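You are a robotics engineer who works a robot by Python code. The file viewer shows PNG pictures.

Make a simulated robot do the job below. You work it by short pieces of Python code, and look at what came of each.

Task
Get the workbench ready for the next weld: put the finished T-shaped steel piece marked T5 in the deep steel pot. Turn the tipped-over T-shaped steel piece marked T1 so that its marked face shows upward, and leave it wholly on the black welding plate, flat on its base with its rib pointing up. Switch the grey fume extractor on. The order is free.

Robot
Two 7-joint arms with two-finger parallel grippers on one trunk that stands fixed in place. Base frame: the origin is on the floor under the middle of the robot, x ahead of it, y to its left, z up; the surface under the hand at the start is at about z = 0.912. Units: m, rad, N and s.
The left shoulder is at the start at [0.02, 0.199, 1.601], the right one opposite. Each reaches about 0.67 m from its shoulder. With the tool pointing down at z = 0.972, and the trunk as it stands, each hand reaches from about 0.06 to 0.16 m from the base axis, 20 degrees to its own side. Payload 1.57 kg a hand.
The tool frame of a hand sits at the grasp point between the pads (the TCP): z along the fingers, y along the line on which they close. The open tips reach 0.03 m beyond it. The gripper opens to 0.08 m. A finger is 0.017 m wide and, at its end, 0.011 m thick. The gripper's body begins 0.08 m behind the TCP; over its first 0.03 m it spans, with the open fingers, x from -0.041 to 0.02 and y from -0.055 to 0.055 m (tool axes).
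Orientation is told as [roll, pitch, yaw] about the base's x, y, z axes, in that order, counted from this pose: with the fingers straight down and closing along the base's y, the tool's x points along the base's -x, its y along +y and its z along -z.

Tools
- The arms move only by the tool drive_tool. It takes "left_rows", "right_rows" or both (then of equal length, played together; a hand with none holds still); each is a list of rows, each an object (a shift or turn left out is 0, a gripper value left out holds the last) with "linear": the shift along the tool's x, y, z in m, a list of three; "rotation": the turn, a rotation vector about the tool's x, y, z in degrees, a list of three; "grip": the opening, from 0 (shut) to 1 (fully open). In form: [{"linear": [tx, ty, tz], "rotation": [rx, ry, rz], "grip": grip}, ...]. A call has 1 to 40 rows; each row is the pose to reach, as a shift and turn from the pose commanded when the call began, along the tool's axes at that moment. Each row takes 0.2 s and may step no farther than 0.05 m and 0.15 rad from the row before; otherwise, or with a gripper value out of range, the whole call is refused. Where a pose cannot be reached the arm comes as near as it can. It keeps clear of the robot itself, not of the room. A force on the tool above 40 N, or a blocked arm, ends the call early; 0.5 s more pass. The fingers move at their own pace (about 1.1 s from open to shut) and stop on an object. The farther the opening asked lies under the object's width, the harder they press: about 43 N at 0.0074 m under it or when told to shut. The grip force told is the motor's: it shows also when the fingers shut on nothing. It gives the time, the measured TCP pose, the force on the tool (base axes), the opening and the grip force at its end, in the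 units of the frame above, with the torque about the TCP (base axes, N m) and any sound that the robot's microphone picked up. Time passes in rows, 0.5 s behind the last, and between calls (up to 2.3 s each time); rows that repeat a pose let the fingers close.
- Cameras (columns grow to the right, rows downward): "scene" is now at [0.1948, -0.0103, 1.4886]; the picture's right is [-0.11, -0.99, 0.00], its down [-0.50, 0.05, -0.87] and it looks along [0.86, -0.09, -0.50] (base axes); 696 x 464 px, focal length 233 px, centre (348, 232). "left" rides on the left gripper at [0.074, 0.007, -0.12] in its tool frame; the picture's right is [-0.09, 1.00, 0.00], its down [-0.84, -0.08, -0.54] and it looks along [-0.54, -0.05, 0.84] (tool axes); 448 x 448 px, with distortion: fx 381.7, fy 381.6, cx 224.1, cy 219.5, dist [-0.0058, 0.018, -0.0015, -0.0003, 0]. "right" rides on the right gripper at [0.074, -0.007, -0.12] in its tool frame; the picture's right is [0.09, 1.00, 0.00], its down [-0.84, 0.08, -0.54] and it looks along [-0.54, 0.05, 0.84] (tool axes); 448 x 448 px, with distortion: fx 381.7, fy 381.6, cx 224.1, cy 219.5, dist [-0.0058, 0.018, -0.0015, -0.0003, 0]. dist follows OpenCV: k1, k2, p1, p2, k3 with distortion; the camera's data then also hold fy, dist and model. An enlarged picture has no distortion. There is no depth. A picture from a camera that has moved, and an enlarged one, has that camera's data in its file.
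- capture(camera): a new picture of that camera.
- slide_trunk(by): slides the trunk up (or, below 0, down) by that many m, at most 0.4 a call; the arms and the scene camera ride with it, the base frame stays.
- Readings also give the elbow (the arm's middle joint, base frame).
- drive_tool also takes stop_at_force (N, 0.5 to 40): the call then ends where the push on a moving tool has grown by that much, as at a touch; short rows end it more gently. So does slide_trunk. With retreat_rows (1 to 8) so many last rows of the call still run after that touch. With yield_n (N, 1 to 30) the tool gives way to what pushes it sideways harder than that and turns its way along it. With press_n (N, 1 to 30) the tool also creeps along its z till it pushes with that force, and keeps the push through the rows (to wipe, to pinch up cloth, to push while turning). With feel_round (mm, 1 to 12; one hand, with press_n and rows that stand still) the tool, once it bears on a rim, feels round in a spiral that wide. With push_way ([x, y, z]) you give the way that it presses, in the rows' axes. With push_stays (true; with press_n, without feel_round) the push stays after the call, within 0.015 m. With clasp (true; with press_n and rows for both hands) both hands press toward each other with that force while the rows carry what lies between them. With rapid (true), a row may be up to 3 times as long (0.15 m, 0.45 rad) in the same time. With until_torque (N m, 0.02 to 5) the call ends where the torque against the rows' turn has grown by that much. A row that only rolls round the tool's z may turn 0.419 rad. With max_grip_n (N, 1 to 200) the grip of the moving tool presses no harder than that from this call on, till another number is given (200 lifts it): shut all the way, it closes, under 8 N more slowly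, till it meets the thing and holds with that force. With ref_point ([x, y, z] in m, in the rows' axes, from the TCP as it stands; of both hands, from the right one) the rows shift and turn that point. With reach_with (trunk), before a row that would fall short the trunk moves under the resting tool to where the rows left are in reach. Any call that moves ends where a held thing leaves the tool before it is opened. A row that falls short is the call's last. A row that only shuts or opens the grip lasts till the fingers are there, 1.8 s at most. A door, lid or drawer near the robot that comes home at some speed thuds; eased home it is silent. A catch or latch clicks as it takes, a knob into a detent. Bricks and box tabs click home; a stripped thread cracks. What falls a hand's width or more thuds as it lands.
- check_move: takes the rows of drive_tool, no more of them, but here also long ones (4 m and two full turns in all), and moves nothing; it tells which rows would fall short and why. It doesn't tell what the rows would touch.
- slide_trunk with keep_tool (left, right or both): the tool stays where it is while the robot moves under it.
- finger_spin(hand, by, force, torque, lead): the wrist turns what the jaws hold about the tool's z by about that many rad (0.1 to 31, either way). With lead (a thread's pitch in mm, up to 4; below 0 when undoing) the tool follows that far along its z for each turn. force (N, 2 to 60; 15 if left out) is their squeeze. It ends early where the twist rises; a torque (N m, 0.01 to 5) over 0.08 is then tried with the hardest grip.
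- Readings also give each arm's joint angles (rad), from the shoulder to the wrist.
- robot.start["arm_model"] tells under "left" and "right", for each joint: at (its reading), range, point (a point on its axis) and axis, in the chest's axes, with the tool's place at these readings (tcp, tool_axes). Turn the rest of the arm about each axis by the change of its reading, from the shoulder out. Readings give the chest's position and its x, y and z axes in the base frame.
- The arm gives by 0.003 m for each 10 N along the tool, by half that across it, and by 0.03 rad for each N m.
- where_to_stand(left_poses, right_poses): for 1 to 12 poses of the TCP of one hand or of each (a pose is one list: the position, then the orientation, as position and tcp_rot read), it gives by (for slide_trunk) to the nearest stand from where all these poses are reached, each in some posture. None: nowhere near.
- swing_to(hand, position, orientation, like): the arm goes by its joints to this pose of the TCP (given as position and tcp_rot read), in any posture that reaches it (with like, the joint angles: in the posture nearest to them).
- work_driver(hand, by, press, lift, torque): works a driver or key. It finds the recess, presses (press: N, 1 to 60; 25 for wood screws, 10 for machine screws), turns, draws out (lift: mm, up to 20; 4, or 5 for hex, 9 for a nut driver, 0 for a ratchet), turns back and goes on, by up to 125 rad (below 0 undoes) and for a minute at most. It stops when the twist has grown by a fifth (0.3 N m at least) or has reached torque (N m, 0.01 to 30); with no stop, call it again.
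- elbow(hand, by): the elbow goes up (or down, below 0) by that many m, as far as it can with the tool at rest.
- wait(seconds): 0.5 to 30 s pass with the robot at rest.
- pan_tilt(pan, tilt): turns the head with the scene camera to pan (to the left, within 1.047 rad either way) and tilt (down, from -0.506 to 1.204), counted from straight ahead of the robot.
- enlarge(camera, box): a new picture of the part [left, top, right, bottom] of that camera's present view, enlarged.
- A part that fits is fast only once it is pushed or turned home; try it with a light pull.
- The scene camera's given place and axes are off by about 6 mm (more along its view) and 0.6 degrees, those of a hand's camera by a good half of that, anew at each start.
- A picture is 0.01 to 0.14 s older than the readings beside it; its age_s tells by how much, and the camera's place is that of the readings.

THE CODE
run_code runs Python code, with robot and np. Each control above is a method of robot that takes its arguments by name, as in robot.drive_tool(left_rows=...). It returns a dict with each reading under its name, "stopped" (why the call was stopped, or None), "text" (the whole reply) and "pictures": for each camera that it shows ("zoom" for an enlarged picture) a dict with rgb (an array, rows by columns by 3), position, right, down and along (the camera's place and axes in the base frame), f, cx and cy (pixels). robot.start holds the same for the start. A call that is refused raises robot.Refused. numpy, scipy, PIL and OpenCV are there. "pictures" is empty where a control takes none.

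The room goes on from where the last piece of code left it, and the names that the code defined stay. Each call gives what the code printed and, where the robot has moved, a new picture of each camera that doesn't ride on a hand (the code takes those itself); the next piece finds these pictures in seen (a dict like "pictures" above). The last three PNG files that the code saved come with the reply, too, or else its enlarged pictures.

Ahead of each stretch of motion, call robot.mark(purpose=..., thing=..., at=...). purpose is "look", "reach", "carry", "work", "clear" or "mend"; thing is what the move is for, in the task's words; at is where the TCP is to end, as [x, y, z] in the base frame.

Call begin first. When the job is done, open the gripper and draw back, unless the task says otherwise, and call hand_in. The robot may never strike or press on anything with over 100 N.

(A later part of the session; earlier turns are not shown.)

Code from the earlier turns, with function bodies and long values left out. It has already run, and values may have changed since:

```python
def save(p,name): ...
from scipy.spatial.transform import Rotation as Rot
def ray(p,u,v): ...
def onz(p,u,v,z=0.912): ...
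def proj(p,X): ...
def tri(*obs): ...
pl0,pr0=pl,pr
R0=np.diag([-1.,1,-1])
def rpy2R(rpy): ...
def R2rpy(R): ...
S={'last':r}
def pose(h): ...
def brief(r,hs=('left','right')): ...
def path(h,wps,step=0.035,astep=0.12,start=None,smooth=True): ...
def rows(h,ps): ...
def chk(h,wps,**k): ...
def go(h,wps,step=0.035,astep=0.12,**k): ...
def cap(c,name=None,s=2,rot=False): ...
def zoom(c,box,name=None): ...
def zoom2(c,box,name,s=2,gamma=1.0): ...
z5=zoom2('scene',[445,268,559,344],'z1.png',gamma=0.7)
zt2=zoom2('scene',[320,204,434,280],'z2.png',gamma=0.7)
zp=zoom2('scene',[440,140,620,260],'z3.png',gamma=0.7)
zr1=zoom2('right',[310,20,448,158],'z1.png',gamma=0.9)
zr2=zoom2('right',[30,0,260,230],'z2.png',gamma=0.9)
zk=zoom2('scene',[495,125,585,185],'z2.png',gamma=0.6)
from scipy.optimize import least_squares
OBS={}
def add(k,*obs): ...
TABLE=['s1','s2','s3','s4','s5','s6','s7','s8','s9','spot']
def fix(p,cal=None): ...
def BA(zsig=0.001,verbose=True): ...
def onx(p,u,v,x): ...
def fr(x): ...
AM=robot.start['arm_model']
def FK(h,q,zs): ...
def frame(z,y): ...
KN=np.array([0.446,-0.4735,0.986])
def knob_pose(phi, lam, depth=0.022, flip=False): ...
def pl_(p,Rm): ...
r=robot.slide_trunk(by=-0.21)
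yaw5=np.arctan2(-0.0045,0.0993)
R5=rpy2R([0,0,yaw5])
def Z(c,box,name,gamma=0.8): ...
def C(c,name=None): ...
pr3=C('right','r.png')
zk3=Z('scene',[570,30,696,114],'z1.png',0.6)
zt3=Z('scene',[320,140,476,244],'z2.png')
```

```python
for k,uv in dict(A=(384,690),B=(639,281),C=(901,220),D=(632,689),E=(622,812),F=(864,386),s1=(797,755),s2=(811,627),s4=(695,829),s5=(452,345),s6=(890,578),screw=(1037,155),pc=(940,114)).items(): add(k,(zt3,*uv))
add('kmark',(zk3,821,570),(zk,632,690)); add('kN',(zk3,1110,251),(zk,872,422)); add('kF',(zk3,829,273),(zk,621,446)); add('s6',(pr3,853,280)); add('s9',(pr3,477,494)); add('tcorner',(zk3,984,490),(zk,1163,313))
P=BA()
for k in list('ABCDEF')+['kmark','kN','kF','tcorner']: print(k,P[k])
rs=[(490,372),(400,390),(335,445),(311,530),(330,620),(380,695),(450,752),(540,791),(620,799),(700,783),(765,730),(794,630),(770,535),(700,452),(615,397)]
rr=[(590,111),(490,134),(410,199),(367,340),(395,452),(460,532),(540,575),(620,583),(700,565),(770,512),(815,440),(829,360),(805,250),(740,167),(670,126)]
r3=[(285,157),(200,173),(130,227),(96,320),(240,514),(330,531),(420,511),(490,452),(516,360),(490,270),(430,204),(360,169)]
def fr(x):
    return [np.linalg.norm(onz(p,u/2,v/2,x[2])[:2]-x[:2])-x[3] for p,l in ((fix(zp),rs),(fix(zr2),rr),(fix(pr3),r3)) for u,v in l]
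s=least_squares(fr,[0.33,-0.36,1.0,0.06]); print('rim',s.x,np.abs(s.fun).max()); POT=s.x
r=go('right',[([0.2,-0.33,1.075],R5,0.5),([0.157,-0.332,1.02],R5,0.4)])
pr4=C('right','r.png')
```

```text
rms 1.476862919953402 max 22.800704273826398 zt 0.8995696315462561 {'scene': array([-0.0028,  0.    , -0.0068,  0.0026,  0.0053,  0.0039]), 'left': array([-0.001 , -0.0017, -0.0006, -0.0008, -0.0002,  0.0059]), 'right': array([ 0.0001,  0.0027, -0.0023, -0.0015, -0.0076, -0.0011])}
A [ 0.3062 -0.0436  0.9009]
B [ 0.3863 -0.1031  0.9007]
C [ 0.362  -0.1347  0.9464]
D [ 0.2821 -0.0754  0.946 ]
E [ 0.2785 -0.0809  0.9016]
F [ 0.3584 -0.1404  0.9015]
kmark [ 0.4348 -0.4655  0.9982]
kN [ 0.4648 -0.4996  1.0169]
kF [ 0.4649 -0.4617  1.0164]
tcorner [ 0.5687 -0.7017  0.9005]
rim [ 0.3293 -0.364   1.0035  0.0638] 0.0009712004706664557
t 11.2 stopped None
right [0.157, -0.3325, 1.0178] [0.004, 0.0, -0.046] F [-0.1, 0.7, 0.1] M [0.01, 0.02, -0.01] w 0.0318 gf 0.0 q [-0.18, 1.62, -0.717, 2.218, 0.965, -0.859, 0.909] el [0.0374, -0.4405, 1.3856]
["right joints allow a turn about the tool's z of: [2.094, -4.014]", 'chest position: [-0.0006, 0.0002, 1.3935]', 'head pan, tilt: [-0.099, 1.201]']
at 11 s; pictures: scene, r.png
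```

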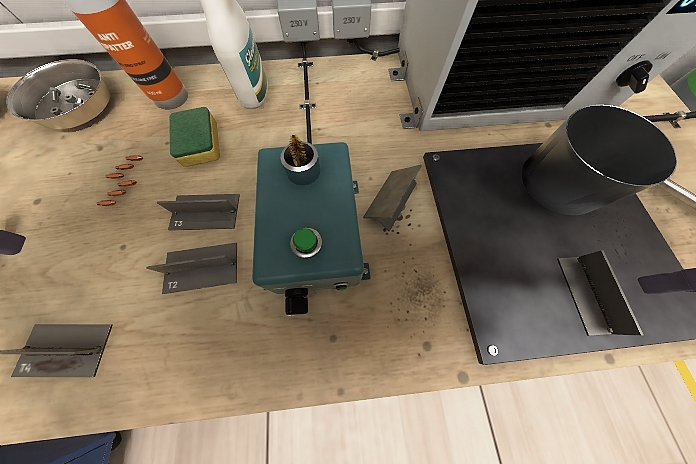

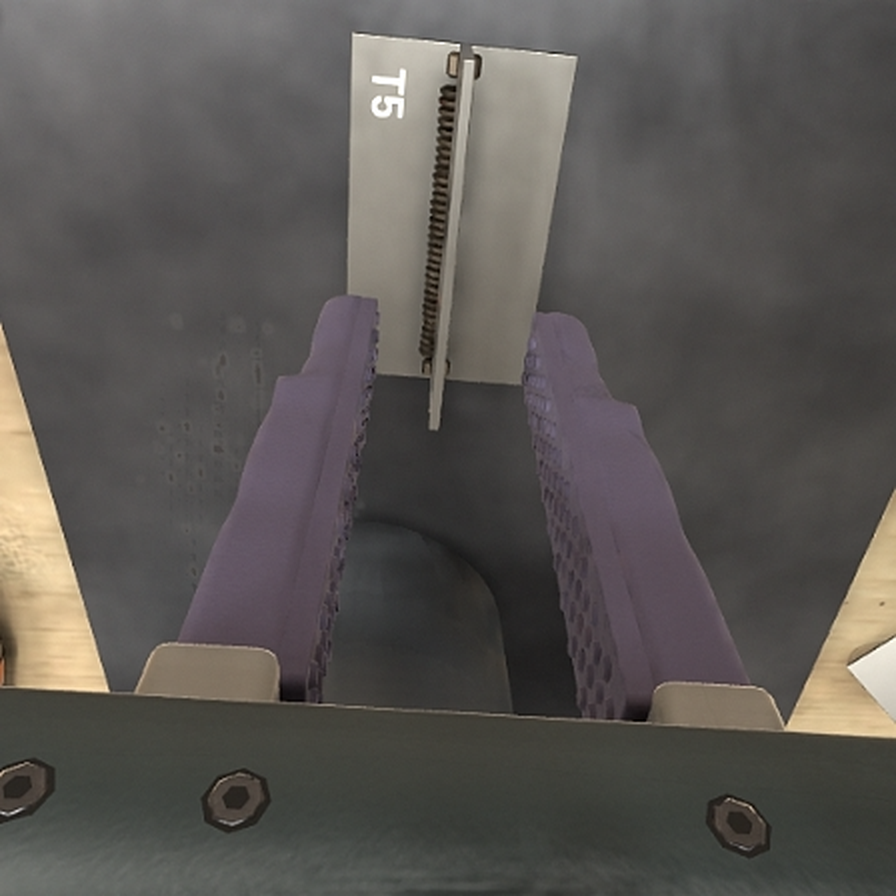

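```python
OBS['s6']=[o for o in OBS['s6'] if o[0] is not pr3]
add('s10',(pr3,853,280),(zr1,272,393),(zt3,980,569),(zt2,996,495)); TABLE.append('s10')
add('5a',(z5,923,741),(pr4,353,34)); add('5b',(z5,580,764),(pr4,577,57)); add('5r1',(z5,877,758),(pr4,469,60)); add('5r2',(z5,693,136),(pr4,434,430)); add('F',(pr4,848,666),(pr3,842,365))
P=BA()
def resid():
    out=[]
    for k in OBS:
        for p,u,v in OBS[k]:
            e=np.linalg.norm(proj(fix(p),P[k])[0]-[u,v])/np.hypot(0.5,p['f']*0.0006); out.append((round(e,1),k,p['cam'],round(u*2),round(v*2)))
    print(sorted(out)[::-1][:6])
resid()
for k in list('ABCDEF')+['kmark','kN','kF','5a','5b','5r1','5r2']: print(k,P[k])
s=least_squares(fr,[0.33,-0.36,1.0,0.06]); print('rim',s.x,np.abs(s.fun).max()); POT=s.x
f=fix(pr4); print([onz(f,u/2,v/2,0.9475) for u,v in ((469,60),(434,430))],[onz(f,u/2,v/2,0.915) for u,v in ((353,34),(577,57))])
p0,Ra=pose('right')
print('tips',proj(f,[p0+Ra@np.array([x,y,0.03]) for x in (0.0085,-0.0085) for y in (-0.0159,0.0159)])*2)
```

```text
rms 0.7558467853785764 max 7.712318232791624 zt 0.9001708816662555 {'scene': array([-0.0042,  0.0001, -0.0068,  0.0019,  0.0048,  0.0039]), 'left': array([-0.0001, -0.002 , -0.0007, -0.0005,  0.001 ,  0.0064]), 'right': array([-0.0006,  0.0007, -0.0011, -0.004 , -0.0022,  0.0006])}
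[(np.float64(7.7), 's10', 'right', 853, 280), (np.float64(3.0), 'C', 'left', 205, 327), (np.float64(2.9), 's5', 'left', 317, 311), (np.float64(2.6), 's9', 'right', 477, 494), (np.float64(2.6), 'E', 'left', 271, 177), (np.float64(2.6), 'A', 'left', 331, 212)]
A [ 0.3057 -0.0419  0.9016]
B [ 0.3856 -0.1012  0.9013]
C [ 0.3616 -0.1329  0.9466]
D [ 0.2818 -0.0737  0.9462]
E [ 0.278  -0.0791  0.9021]
F [ 0.3579 -0.1385  0.9017]
kmark [ 0.4346 -0.4636  0.9978]
kN [ 0.4646 -0.4978  1.0164]
kF [ 0.4647 -0.4599  1.016 ]
5a [ 0.1065 -0.3602  0.9149]
5b [ 0.1091 -0.3009  0.9144]
5r1 [ 0.1076 -0.3305  0.9462]
5r2 [ 0.2072 -0.3348  0.9471]
rim [ 0.3289 -0.3627  1.0025  0.0637] 0.0007727493483011272
[array([ 0.1074, -0.3305,  0.9475]), array([ 0.2072, -0.3349,  0.9475])] [array([ 0.1065, -0.3602,  0.915 ]), array([ 0.1091, -0.301 ,  0.915 ])]
tips [[379.5322 292.7538]
 [528.5396 305.9471]
 [376.3058 364.1245]
 [517.3216 375.9996]]
at 11 s; pictures: none, as the robot has not moved
```

```python
OBS.pop('s10'); TABLE.remove('s10')
g5=np.array([0.1573,-0.3328,0.958])
robot.mark(purpose='reach',thing='T-shaped steel piece marked T5',at=g5.tolist())
r=go('right',[(g5+[0,0,0.012],R5,0.25,0.025),(g5,R5,0.25),(g5,R5,0.0)])
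pr5=C('right','r.png')
```

```text
t 12.9 stopped None
right [0.1572, -0.3333, 0.9586] [-0.005, 0.001, -0.047] F [0.2, 0.4, -0.4] M [0.02, 0.02, 0.03] w 0.0027 gf 43.3 q [-0.178, 1.346, -0.747, 1.99, 0.84, -0.901, 0.803] el [0.0268, -0.4271, 1.324]
["right joints allow a turn about the tool's z of: [3.665, -3.84]", 'chest position: [-0.0006, 0.0002, 1.3935]', 'head pan, tilt: [-0.099, 1.201]']
at 13 s; pictures: scene, r.png
```

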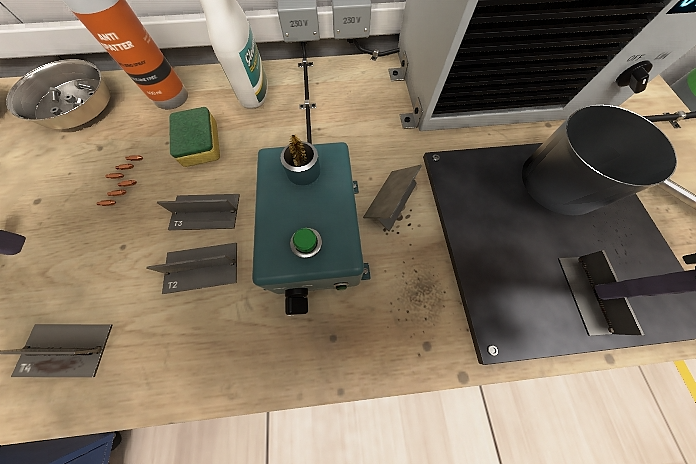

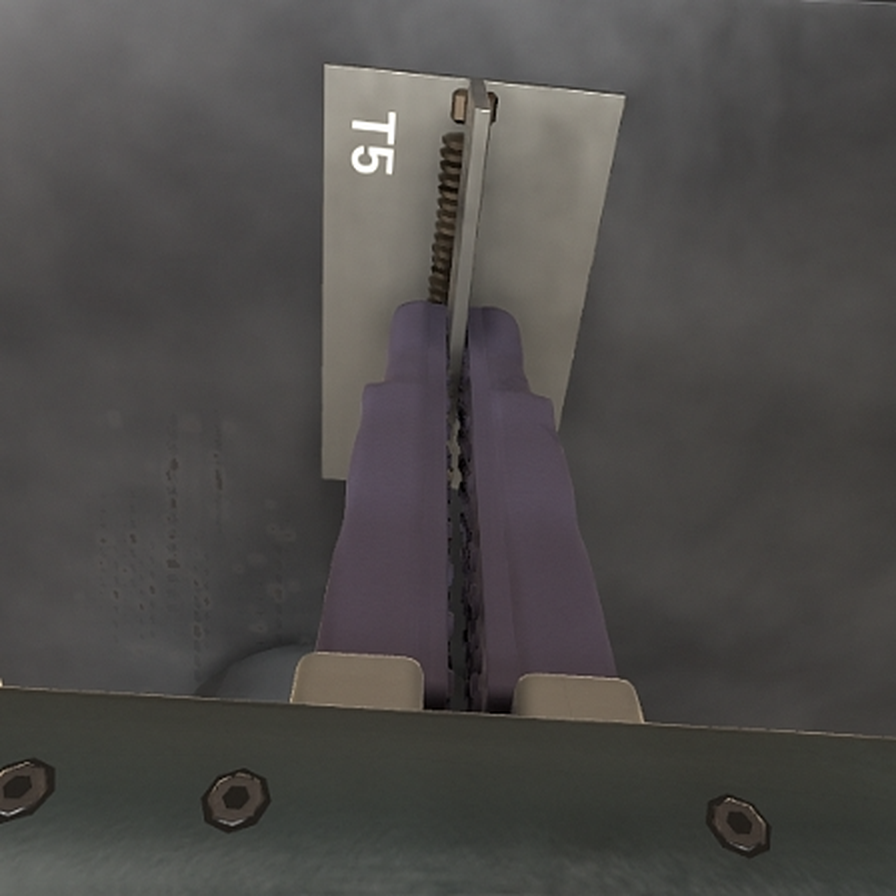

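```python
f=fix(pr5); cs=np.array([onz(f,u/2,v/2,0.915) for u,v in ((325,65),(625,96),(322,478))]); p0,Ra=pose('right')
c5=(cs[1]+cs[2])/2; print(cs,c5,Ra.T@(c5-p0))
robot.mark(purpose='carry',thing='T-shaped steel piece marked T5',at=[0.3289,-0.3625,0.961])
r=go('right',[([0.159,-0.333,0.985],R5),([0.168,-0.335,1.025],R5,None,0.045),([0.19,-0.339,1.06],R5,None,0.045),([0.225,-0.345,1.075],R5,None,0.045),([0.305,-0.358,1.075],R5,None,0.045),([0.3289,-0.3625,1.064],R5),([0.3289,-0.3625,1.062],R5)])
pr6=C('right','r.png'); z=Z('scene',[500,60,696,220],'z1.png')
```

```text
[[ 0.1044 -0.3592  0.915 ]
 [ 0.1073 -0.3001  0.915 ]
 [ 0.2038 -0.3644  0.915 ]] [ 0.1556 -0.3322  0.915 ] [0.0016 0.0012 0.0436]
t 14.9 stopped None
right [0.3282, -0.3597, 1.0629] [0.003, -0.005, -0.042] F [-0.1, -0.2, -2.1] M [0.01, 0.02, -0.03] w 0.0024 gf 43.2 q [0.499, 1.0, -0.529, 1.538, 1.077, -1.588, 0.291] el [0.1072, -0.3904, 1.2762]
["right joints allow a turn about the tool's z of: [3.142, -3.316]", 'chest position: [-0.0007, 0.0003, 1.3935]', 'head pan, tilt: [-0.099, 1.201]']
at 15 s; pictures: scene, r.png, z1.png
```

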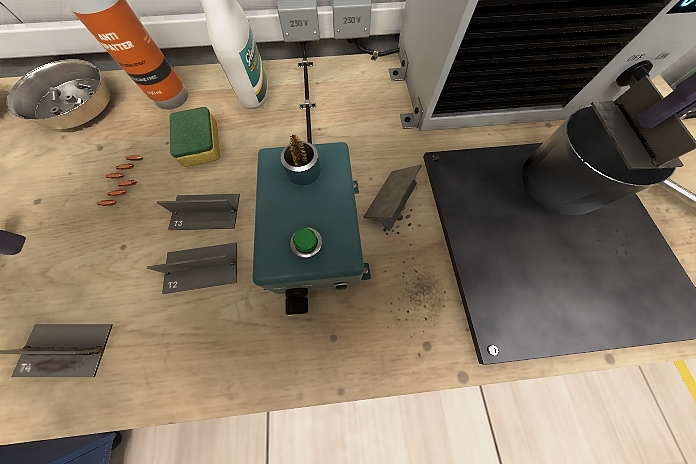

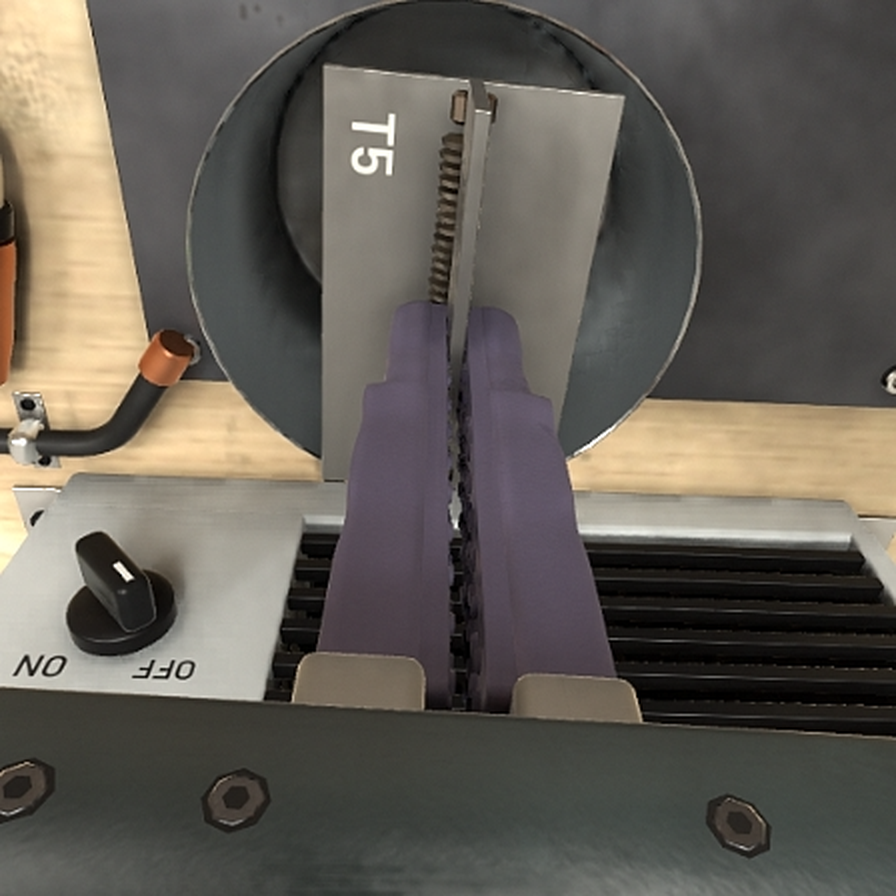

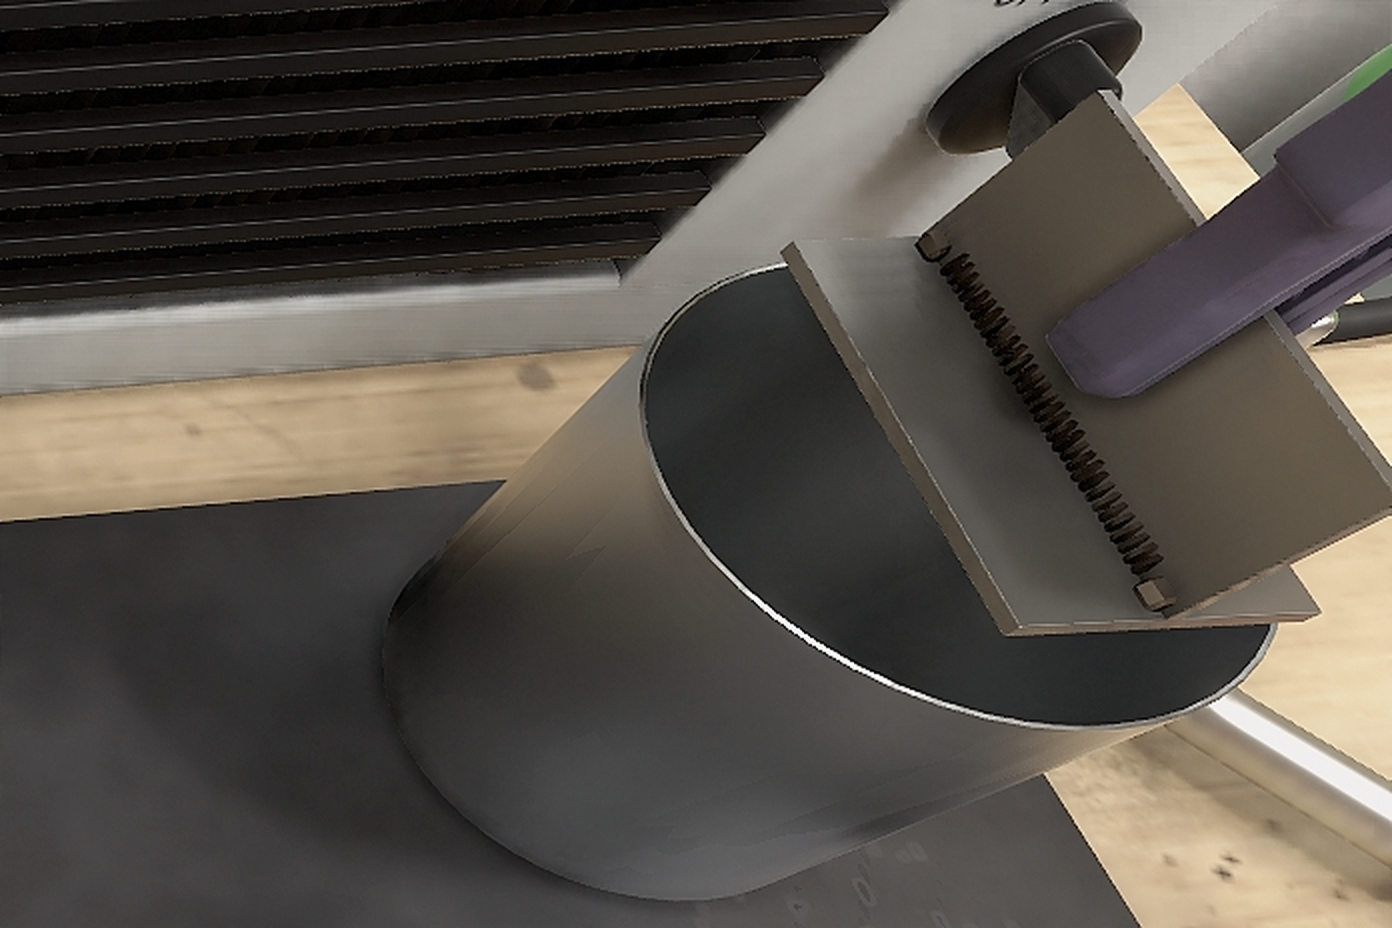

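```python
CT={}
for h,p in (('left',pl0),('right',pr0)):
    Ra=rpy2R(robot.start[h+'_tcp_rot']); CT[h]=(Ra.T@(p['position']-np.array(robot.start[h+'_position'])),Ra.T@np.stack([p['right'],p['down'],p['along']],1))
print(CT)
def campose(p):
    t,A=CT[p['cam']]; Rm=np.stack([p['right'],p['down'],p['along']],1)@A.T; U,_,Vt=np.linalg.svd(Rm); Rm=U@Vt
    return p['position']-Rm@t,Rm
for p in (pr4,pr5,pr6): a,b=campose(p); print(a,R2rpy(b))
f=fix(pr6); a,b=campose(pr6)
cs=np.array([onz(f,u/2,v/2,a[2]-0.0436) for u,v in ((325,65),(624,96),(323,480))]); c5=(cs[1]+cs[2])/2; print('piece',c5)
r6=[(300,40),(230,112),(189,240),(205,335),(250,405),(310,452),(590,446),(650,390),(688,315),(700,235),(680,150),(640,86),(560,23)]
Q=np.array([onz(f,u/2,v/2,1.0025)[:2] for u,v in r6]); s=least_squares(lambda x:np.linalg.norm(Q-x[:2],axis=1)-x[2],[0.33,-0.36,0.06]); print('pot',s.x,np.abs(s.fun).max()); pot6=s.x
zk6=Z('right',[0,235,115,350],'z1.png',0.6)
```

```text
{'left': (array([ 0.0712,  0.0081, -0.1201]), array([[-0.0922, -0.8379, -0.5378],
       [ 0.9957, -0.0781, -0.0492],
       [-0.0008, -0.54  ,  0.8416]])), 'right': (array([ 0.0734, -0.006 , -0.1207]), array([[ 0.0929, -0.8369, -0.5395],
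       [ 0.9956,  0.0791,  0.0487],
       [ 0.0018, -0.5416,  0.8406]]))}
[ 0.1586 -0.3326  1.018 ] [ 0.0019 -0.001  -0.0456]
[ 0.1569 -0.3324  0.957 ] [-0.0041 -0.0002 -0.047 ]
[ 0.3277 -0.3626  1.0625] [ 0.0044 -0.0042 -0.0453]
piece [ 0.3276 -0.362   1.0189]
pot [ 0.3275 -0.3638  0.0634] 0.0004248991621000203
at 15 s; pictures: z1.png
```

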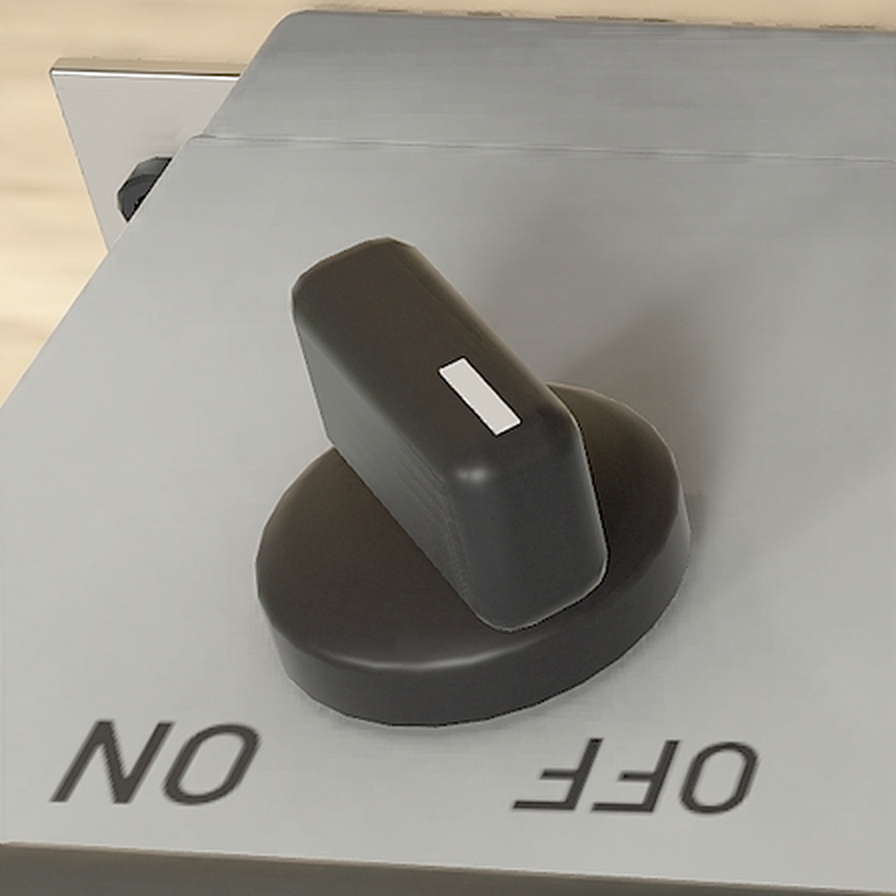

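```python
def pose(h): return campose(C(h))
p0,Ra=pose('right')
t=p0+[0,-0.0015,0]
r=go('right',[(t+[0,0,-0.008],R5),([t[0],t[1],0.957],R5)],step=0.02,stop_at_force=4)
print(pose('right')[0])
pr7=C('right','r.png')
```

```text
t 16.3 stopped stopped in row 2 (right hand): the force on the tool changed by as much as was asked; the commanded pose now lies on the row's line, as far along as the tool got
right [0.3266, -0.363, 1.0481] [-0.006, 0.003, -0.044] F [-0.3, -0.9, -1.8] M [-0.02, -0.01, -0.03] w 0.0024 gf 43.3 q [0.489, 0.976, -0.548, 1.494, 1.047, -1.559, 0.274] el [0.1093, -0.3902, 1.2733]
["right joints allow a turn about the tool's z of: [4.189, -3.316]", 'chest position: [-0.0006, 0.0003, 1.3934]', 'head pan, tilt: [-0.099, 1.201]', "stopped in row 2 (right hand): the force on the tool changed by as much as was asked; the commanded pose now lies on the row's line, as far along as the tool got"]
[ 0.3285 -0.3638  1.0472]
at 16 s; pictures: scene, r.png
```

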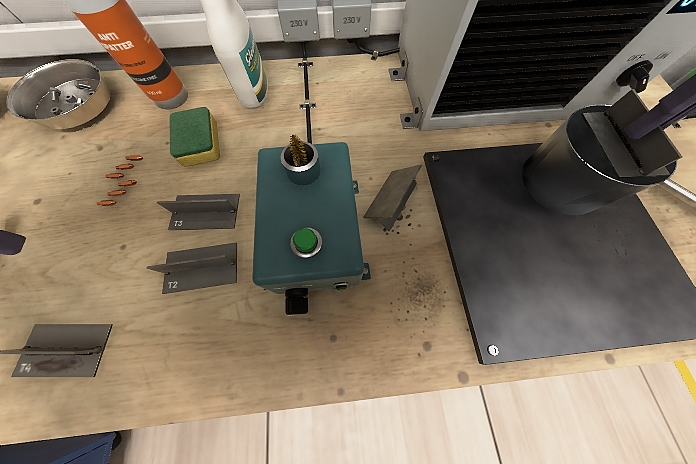

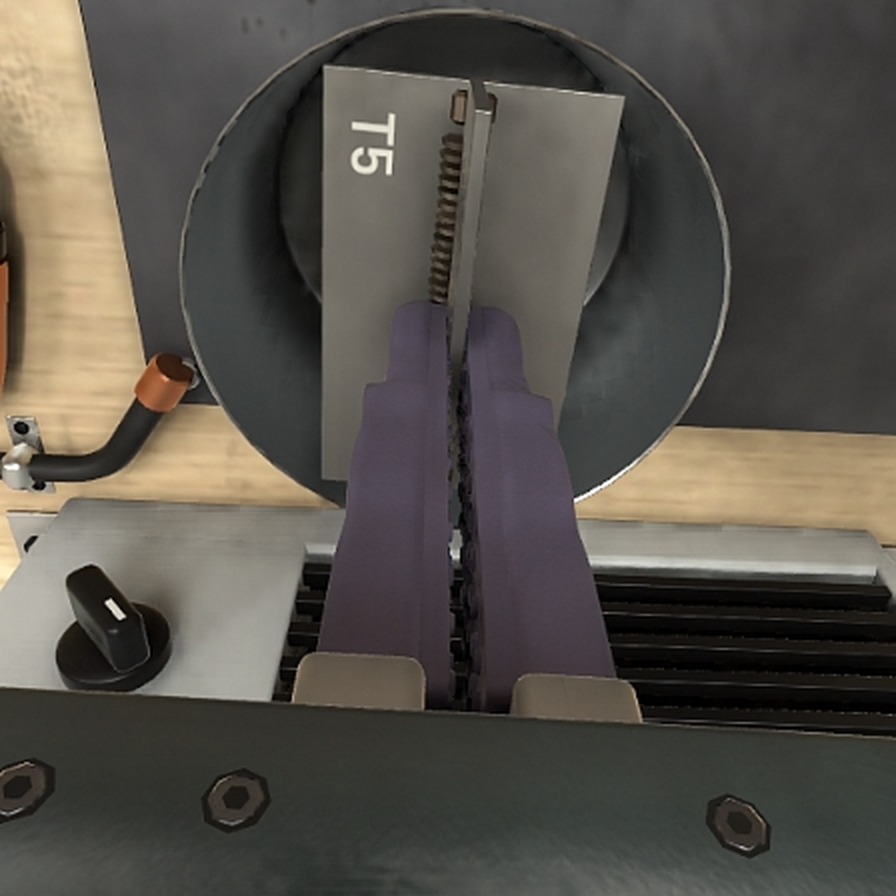

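```python
zpot6=z
f=fix(pr7); a,b=campose(pr7); print(a,R2rpy(b))
cs=np.array([onz(f,u/2,v/2,a[2]-0.0436) for u,v in ((324,66),(624,96),(322,480))]); c5=(cs[1]+cs[2])/2; print('piece',c5)
r7=[(450,12),(360,25),(280,72),(215,150),(182,280),(200,372),(250,447),(320,497),(600,489),(665,437),(710,360),(727,270),(708,175),(660,102),(570,36)]
Q=np.array([onz(f,u/2,v/2,1.0025)[:2] for u,v in r7]); s=least_squares(lambda x:np.linalg.norm(Q-x[:2],axis=1)-x[2],[0.33,-0.36,0.06]); print('pot',s.x,np.abs(s.fun).max())
print([np.linalg.norm(c[:2]-s.x[:2]) for c in list(cs)+[cs[1]+cs[2]-cs[0]]])
for zz in (0.912,0.917): print(zz,[round(np.linalg.norm(onz(fix(zpot6),u/2,v/2,zz)[:2]-POT[:2]),4) for u,v in ((384,660),(404,742),(450,806),(520,858),(600,890),(690,900))])
print('rim',[round(np.linalg.norm(onz(fix(zpot6),u/2,v/2,1.0025)[:2]-POT[:2]),4) for u,v in ((642,400),(680,520),(780,620),(900,689),(1080,726),(1220,695))])
# side silhouettes: distance of the ray from the pot's axis
for u,v in ((620,368),(540,445),(460,525),(420,570),(800,880),(900,838),(1000,795),(1100,750)):
    o,d=ray(fix(zpot6),u/2,v/2); tt=((POT[:2]-o[:2])@d[:2])/(d[:2]@d[:2]); X=o+tt*d; print(round(X[2],3),round(np.linalg.norm(X[:2]-POT[:2]),4))
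zpot7=Z('scene',[500,60,696,220],'z1.png')
z=Z('right',[130,0,350,220],'z2.png')
```

```text
[ 0.3285 -0.3638  1.0472] [-0.0041  0.0039 -0.0461]
piece [ 0.328  -0.3637  1.0036]
pot [ 0.3297 -0.3632  0.0637] 0.0005693977087828928
[np.float64(0.060263306039825985), np.float64(0.05989152637544565), np.float64(0.05758102593313206), np.float64(0.056756924924478)]
0.912 [np.float64(0.0576), np.float64(0.0577), np.float64(0.0582), np.float64(0.058), np.float64(0.0577), np.float64(0.058)]
0.917 [np.float64(0.061), np.float64(0.0627), np.float64(0.0636), np.float64(0.063), np.float64(0.0617), np.float64(0.0602)]
rim [np.float64(0.0638), np.float64(0.0645), np.float64(0.0639), np.float64(0.0638), np.float64(0.0627), np.float64(0.063)]
0.986 0.0635
0.961 0.0629
0.932 0.0617
0.915 0.06
0.922 0.0619
0.946 0.0625
0.967 0.0629
0.986 0.0628
at 16 s; pictures: z1.png, z2.png
```

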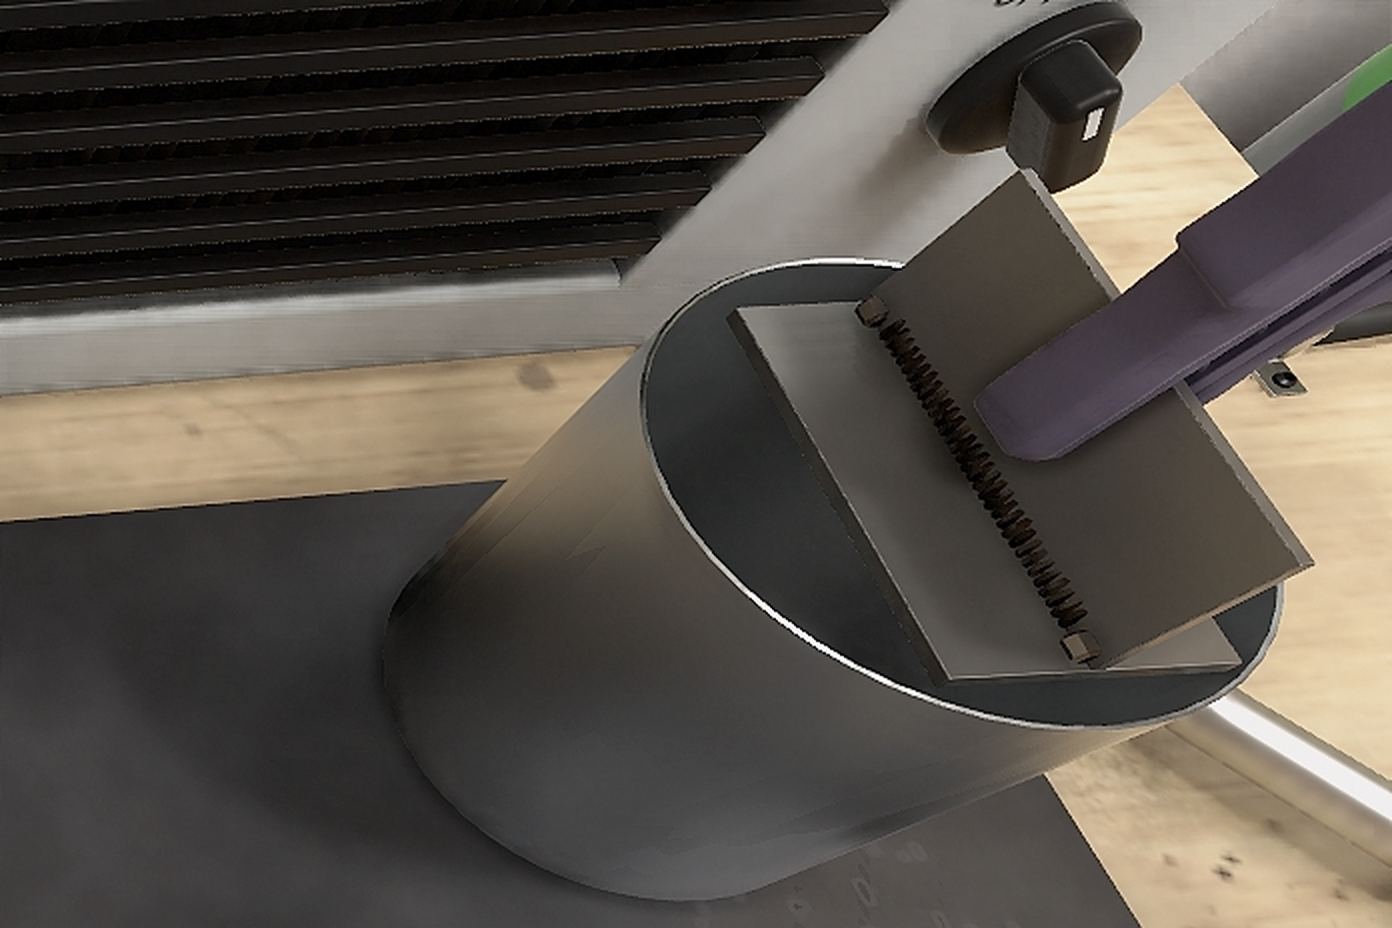

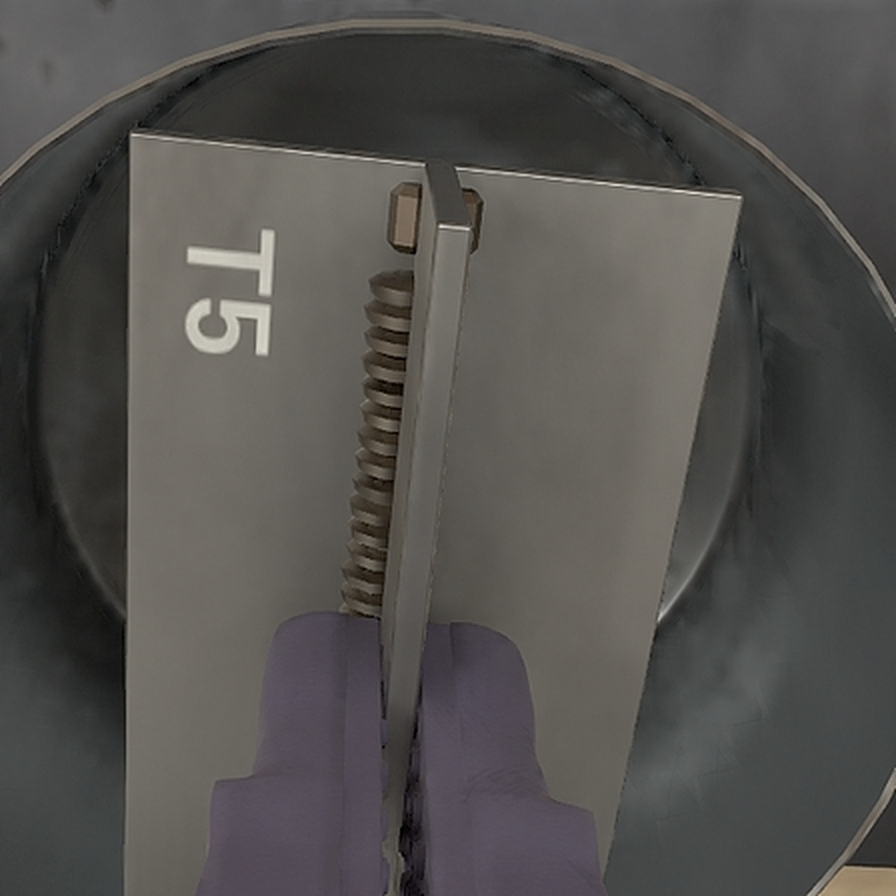

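```python
p0,Ra=pose('right')
t=p0+[0.0013,0.0007,0]
r=go('right',[(t+[0,0,-0.004],Ra),([t[0],t[1],0.958],Ra)],step=0.02,stop_at_force=6)
print(pose('right')[0])
pr8=C('right','r.png')
```

```text
t 17.3 stopped stopped in row 2 (right hand): the force on the tool changed by as much as was asked; the commanded pose now lies on the row's line, as far along as the tool got
right [0.3284, -0.3617, 1.0455] [-0.007, 0.003, -0.046] F [1.9, -0.6, -1.4] M [0.02, 0.0, 0.01] w 0.0024 gf 43.4 q [0.494, 0.969, -0.552, 1.485, 1.044, -1.557, 0.272] el [0.1108, -0.3889, 1.274]
["right joints allow a turn about the tool's z of: [4.189, -3.316]", 'chest position: [-0.0007, 0.0003, 1.3934]', 'head pan, tilt: [-0.099, 1.201]', "stopped in row 2 (right hand): the force on the tool changed by as much as was asked; the commanded pose now lies on the row's line, as far along as the tool got"]
[ 0.3288 -0.3634  1.0461]
at 17 s; pictures: scene, r.png
```

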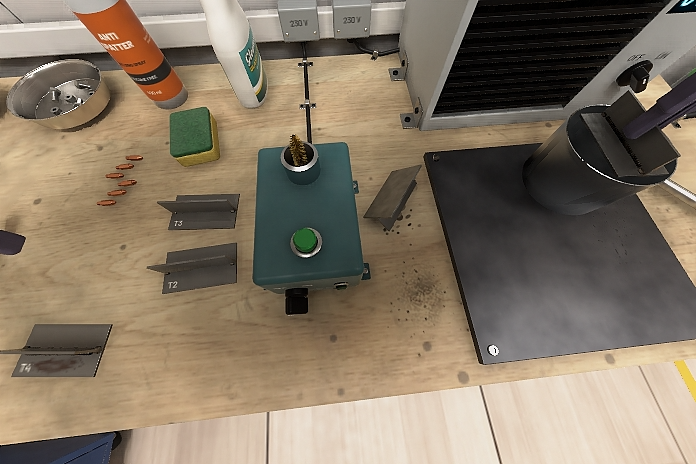

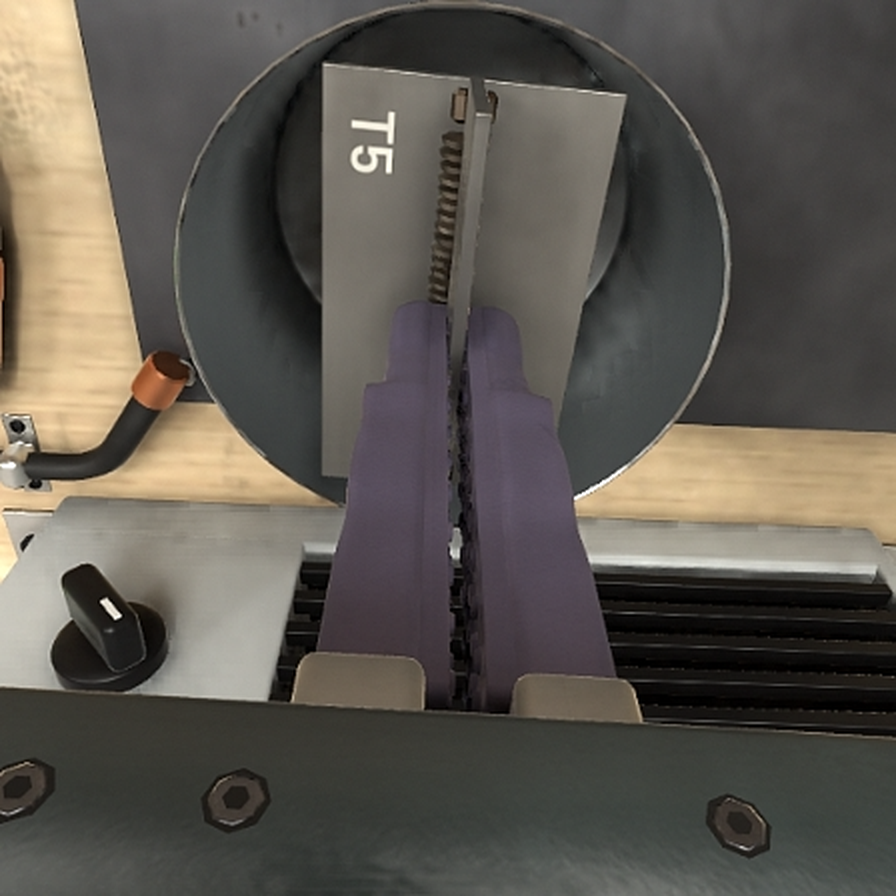

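```python
z8=Z('right',[70,0,380,310],'z2.png'); zpot8=Z('scene',[500,60,696,220],'z1.png')
f=fix(pr8); a,b=campose(pr8)
def fitpiece(obs,p,Rm):
    def res(x):
        Rx=Rot.from_rotvec(x[3:]).as_matrix()@Rm
        return np.concatenate([(proj(fix(pic),p+x[:3]+Rx@np.array(m))[0]*2-np.array(uv))/np.hypot(1,pic['f']*0.0012) for pic,m,uv in obs])
    s=least_squares(res,np.zeros(6),x_scale=0.01); print('fit',np.abs(s.fun).max())
    return p+s.x[:3],Rot.from_rotvec(s.x[3:]).as_matrix()@Rm
r8=[(450,4),(360,16),(280,61),(210,143),(177,270),(195,365),(248,444),(320,494),(600,487),(665,435),(710,358),(727,265),(708,168),(660,95),(570,29)]
Q=np.array([onz(f,u/2,v/2,1.0025)[:2] for u,v in r8]); s=least_squares(lambda x:np.linalg.norm(Q-x[:2],axis=1)-x[2],[0.33,-0.36,0.06]); print('pot',s.x,np.abs(s.fun).max())
print(np.abs(zpot8['rgb'][300:460,180:420].astype(int)-zpot7['rgb'][300:460,180:420]).mean())
```

```text
pot [ 0.3286 -0.3632  0.0636] 0.0005071252543967092
1.1050868055555556
at 17 s; pictures: z2.png, z1.png
```

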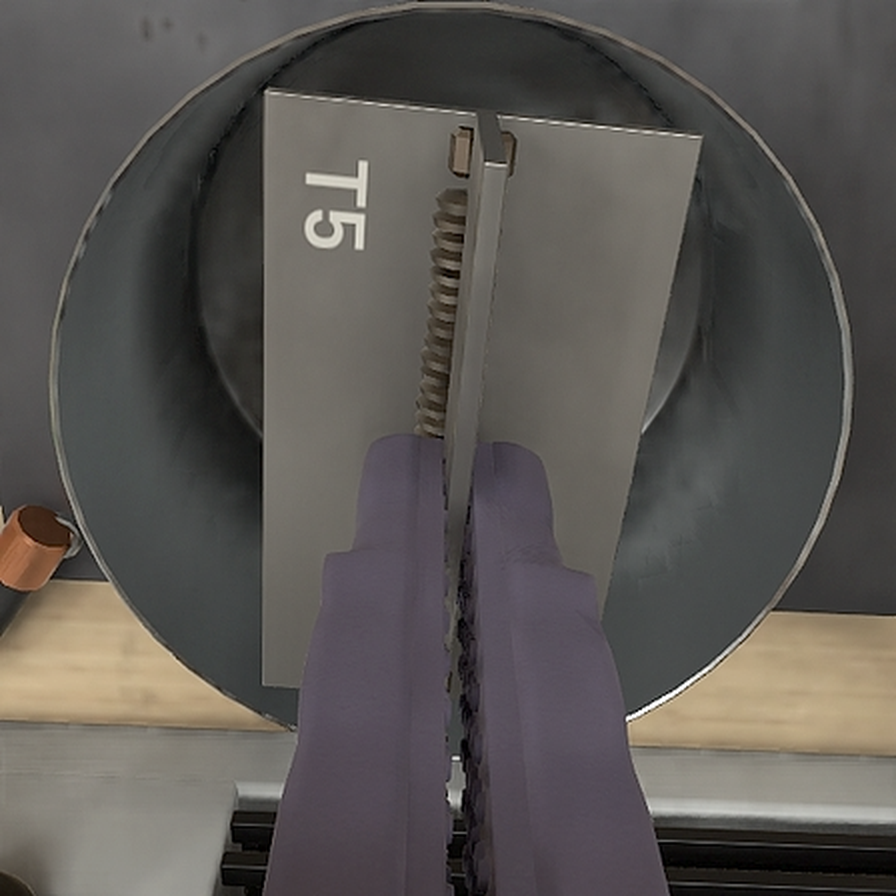

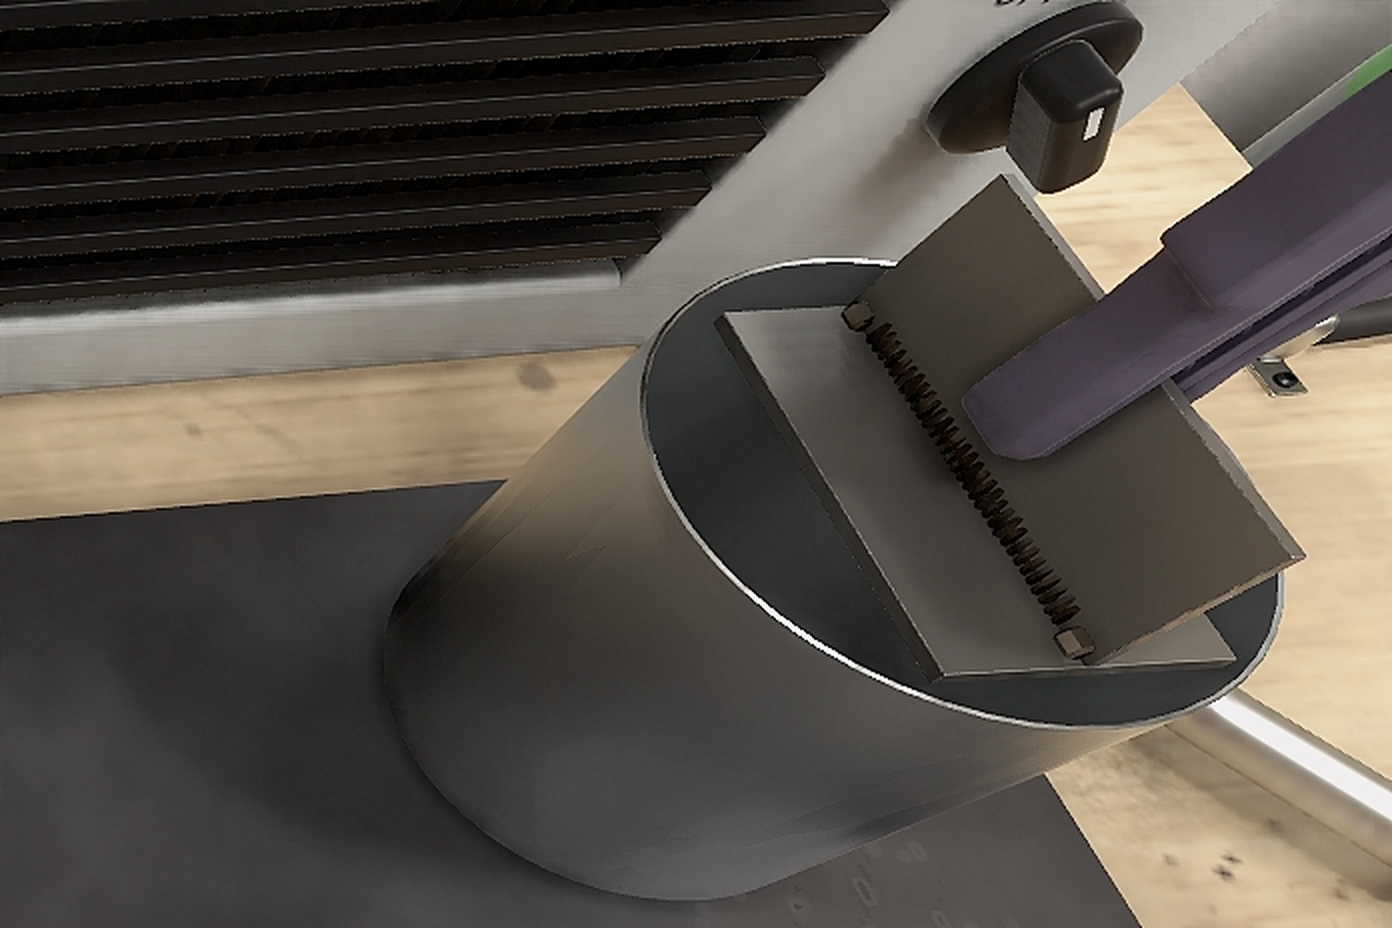

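```python
H=0.035
obs=[(z8,(-.05,-.03,.003),(266,89)),(z8,(-.05,.03,.003),(702,136)),(z8,(.05,-.03,.003),(262,686)),(z8,(-.05,0,H),(495,164)),
(zpot8,(-.05,-.03,.003),(1236,658)),(zpot8,(-.05,.03,.003),(945,674)),(zpot8,(.05,.03,.003),(725,313)),(zpot8,(.05,.0015,H),(1003,175)),(zpot8,(-.05,-.0015,H),(1306,556))]
pp,Rp=fitpiece(obs,np.array([0.328,-0.363,1.0]),np.eye(3)); print(pp,np.degrees(Rot.from_matrix(Rp).as_euler('xyz')))
for m in ((-.05,-.03,0),(-.05,.03,0),(.05,-.03,0),(.05,.03,0)):
    X=pp+Rp@np.array(m); print(m,X,np.linalg.norm(X[:2]-[0.3287,-0.363]))
```

```text
fit 4.197813015571582
[ 0.3275 -0.3631  1.0006] [-0.4226  1.2744 -2.8633]
(-0.05, -0.03, 0) [ 0.276  -0.3906  1.0019] 0.0594440439176884
(-0.05, 0.03, 0) [ 0.279  -0.3307  1.0015] 0.05925883131813771
(0.05, -0.03, 0) [ 0.3759 -0.3956  0.9997] 0.057357412310402645
(0.05, 0.03, 0) [ 0.3789 -0.3357  0.9992] 0.05714822134895705
at 17 s; pictures: none, as the robot has not moved
```

```python
a,b=campose(pr8)
def held(pp,Rp,a,b):
    tl=Rp.T@(a-pp); Rl=Rp.T@b
    return lambda p,Rm:(np.array(p)+Rm@tl,Rm@Rl)
T5=held(pp,Rp,a,b)
PC=np.array([0.3287,-0.363,0]); Rz5=Rot.from_euler('z',-2.8,degrees=True).as_matrix()
def p5(beta,c,z): return T5(PC+Rz5@[c,0,0]+[0,0,z],Rz5@Rot.from_euler('y',-beta,degrees=True).as_matrix())
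w=[p5(2,0.001,1.009),p5(12,0.007,1.014),p5(26,0.008,1.012),p5(40,0.0075,1.0),p5(40,0.0062,0.982)]
c=chk('right',w+[p5(40,0.006,0.946)])
if 'every row' in c['text']:
    robot.mark(purpose='carry',thing='T-shaped steel piece marked T5',at=p5(40,0.006,0.946)[0].tolist())
    r=go('right',w,step=0.012,astep=0.09)
    print(pose('right')[0],w[-1][0])
    pr9=C('right','r.png'); zpot9=Z('scene',[500,60,696,220],'z1.png')
```

```text
12 rows: every row is in reach
t 19.9 stopped None
right [0.305, -0.3608, 1.0164] [0.001, -0.717, -0.039] F [-0.6, -0.5, -2.3] M [-0.03, 0.06, 0.01] w 0.0023 gf 43.1 q [-0.548, 1.155, -0.147, 1.922, 0.257, -0.508, 0.956] el [-0.0118, -0.4157, 1.2932]
["right joints allow a turn about the tool's z of: [3.84, -4.712]", 'chest position: [-0.0007, 0.0003, 1.3935]', 'head pan, tilt: [-0.099, 1.201]']
[ 0.3061 -0.3623  1.0154] [ 0.3059 -0.3624  1.0171]
at 20 s; pictures: scene, r.png, z1.png
```

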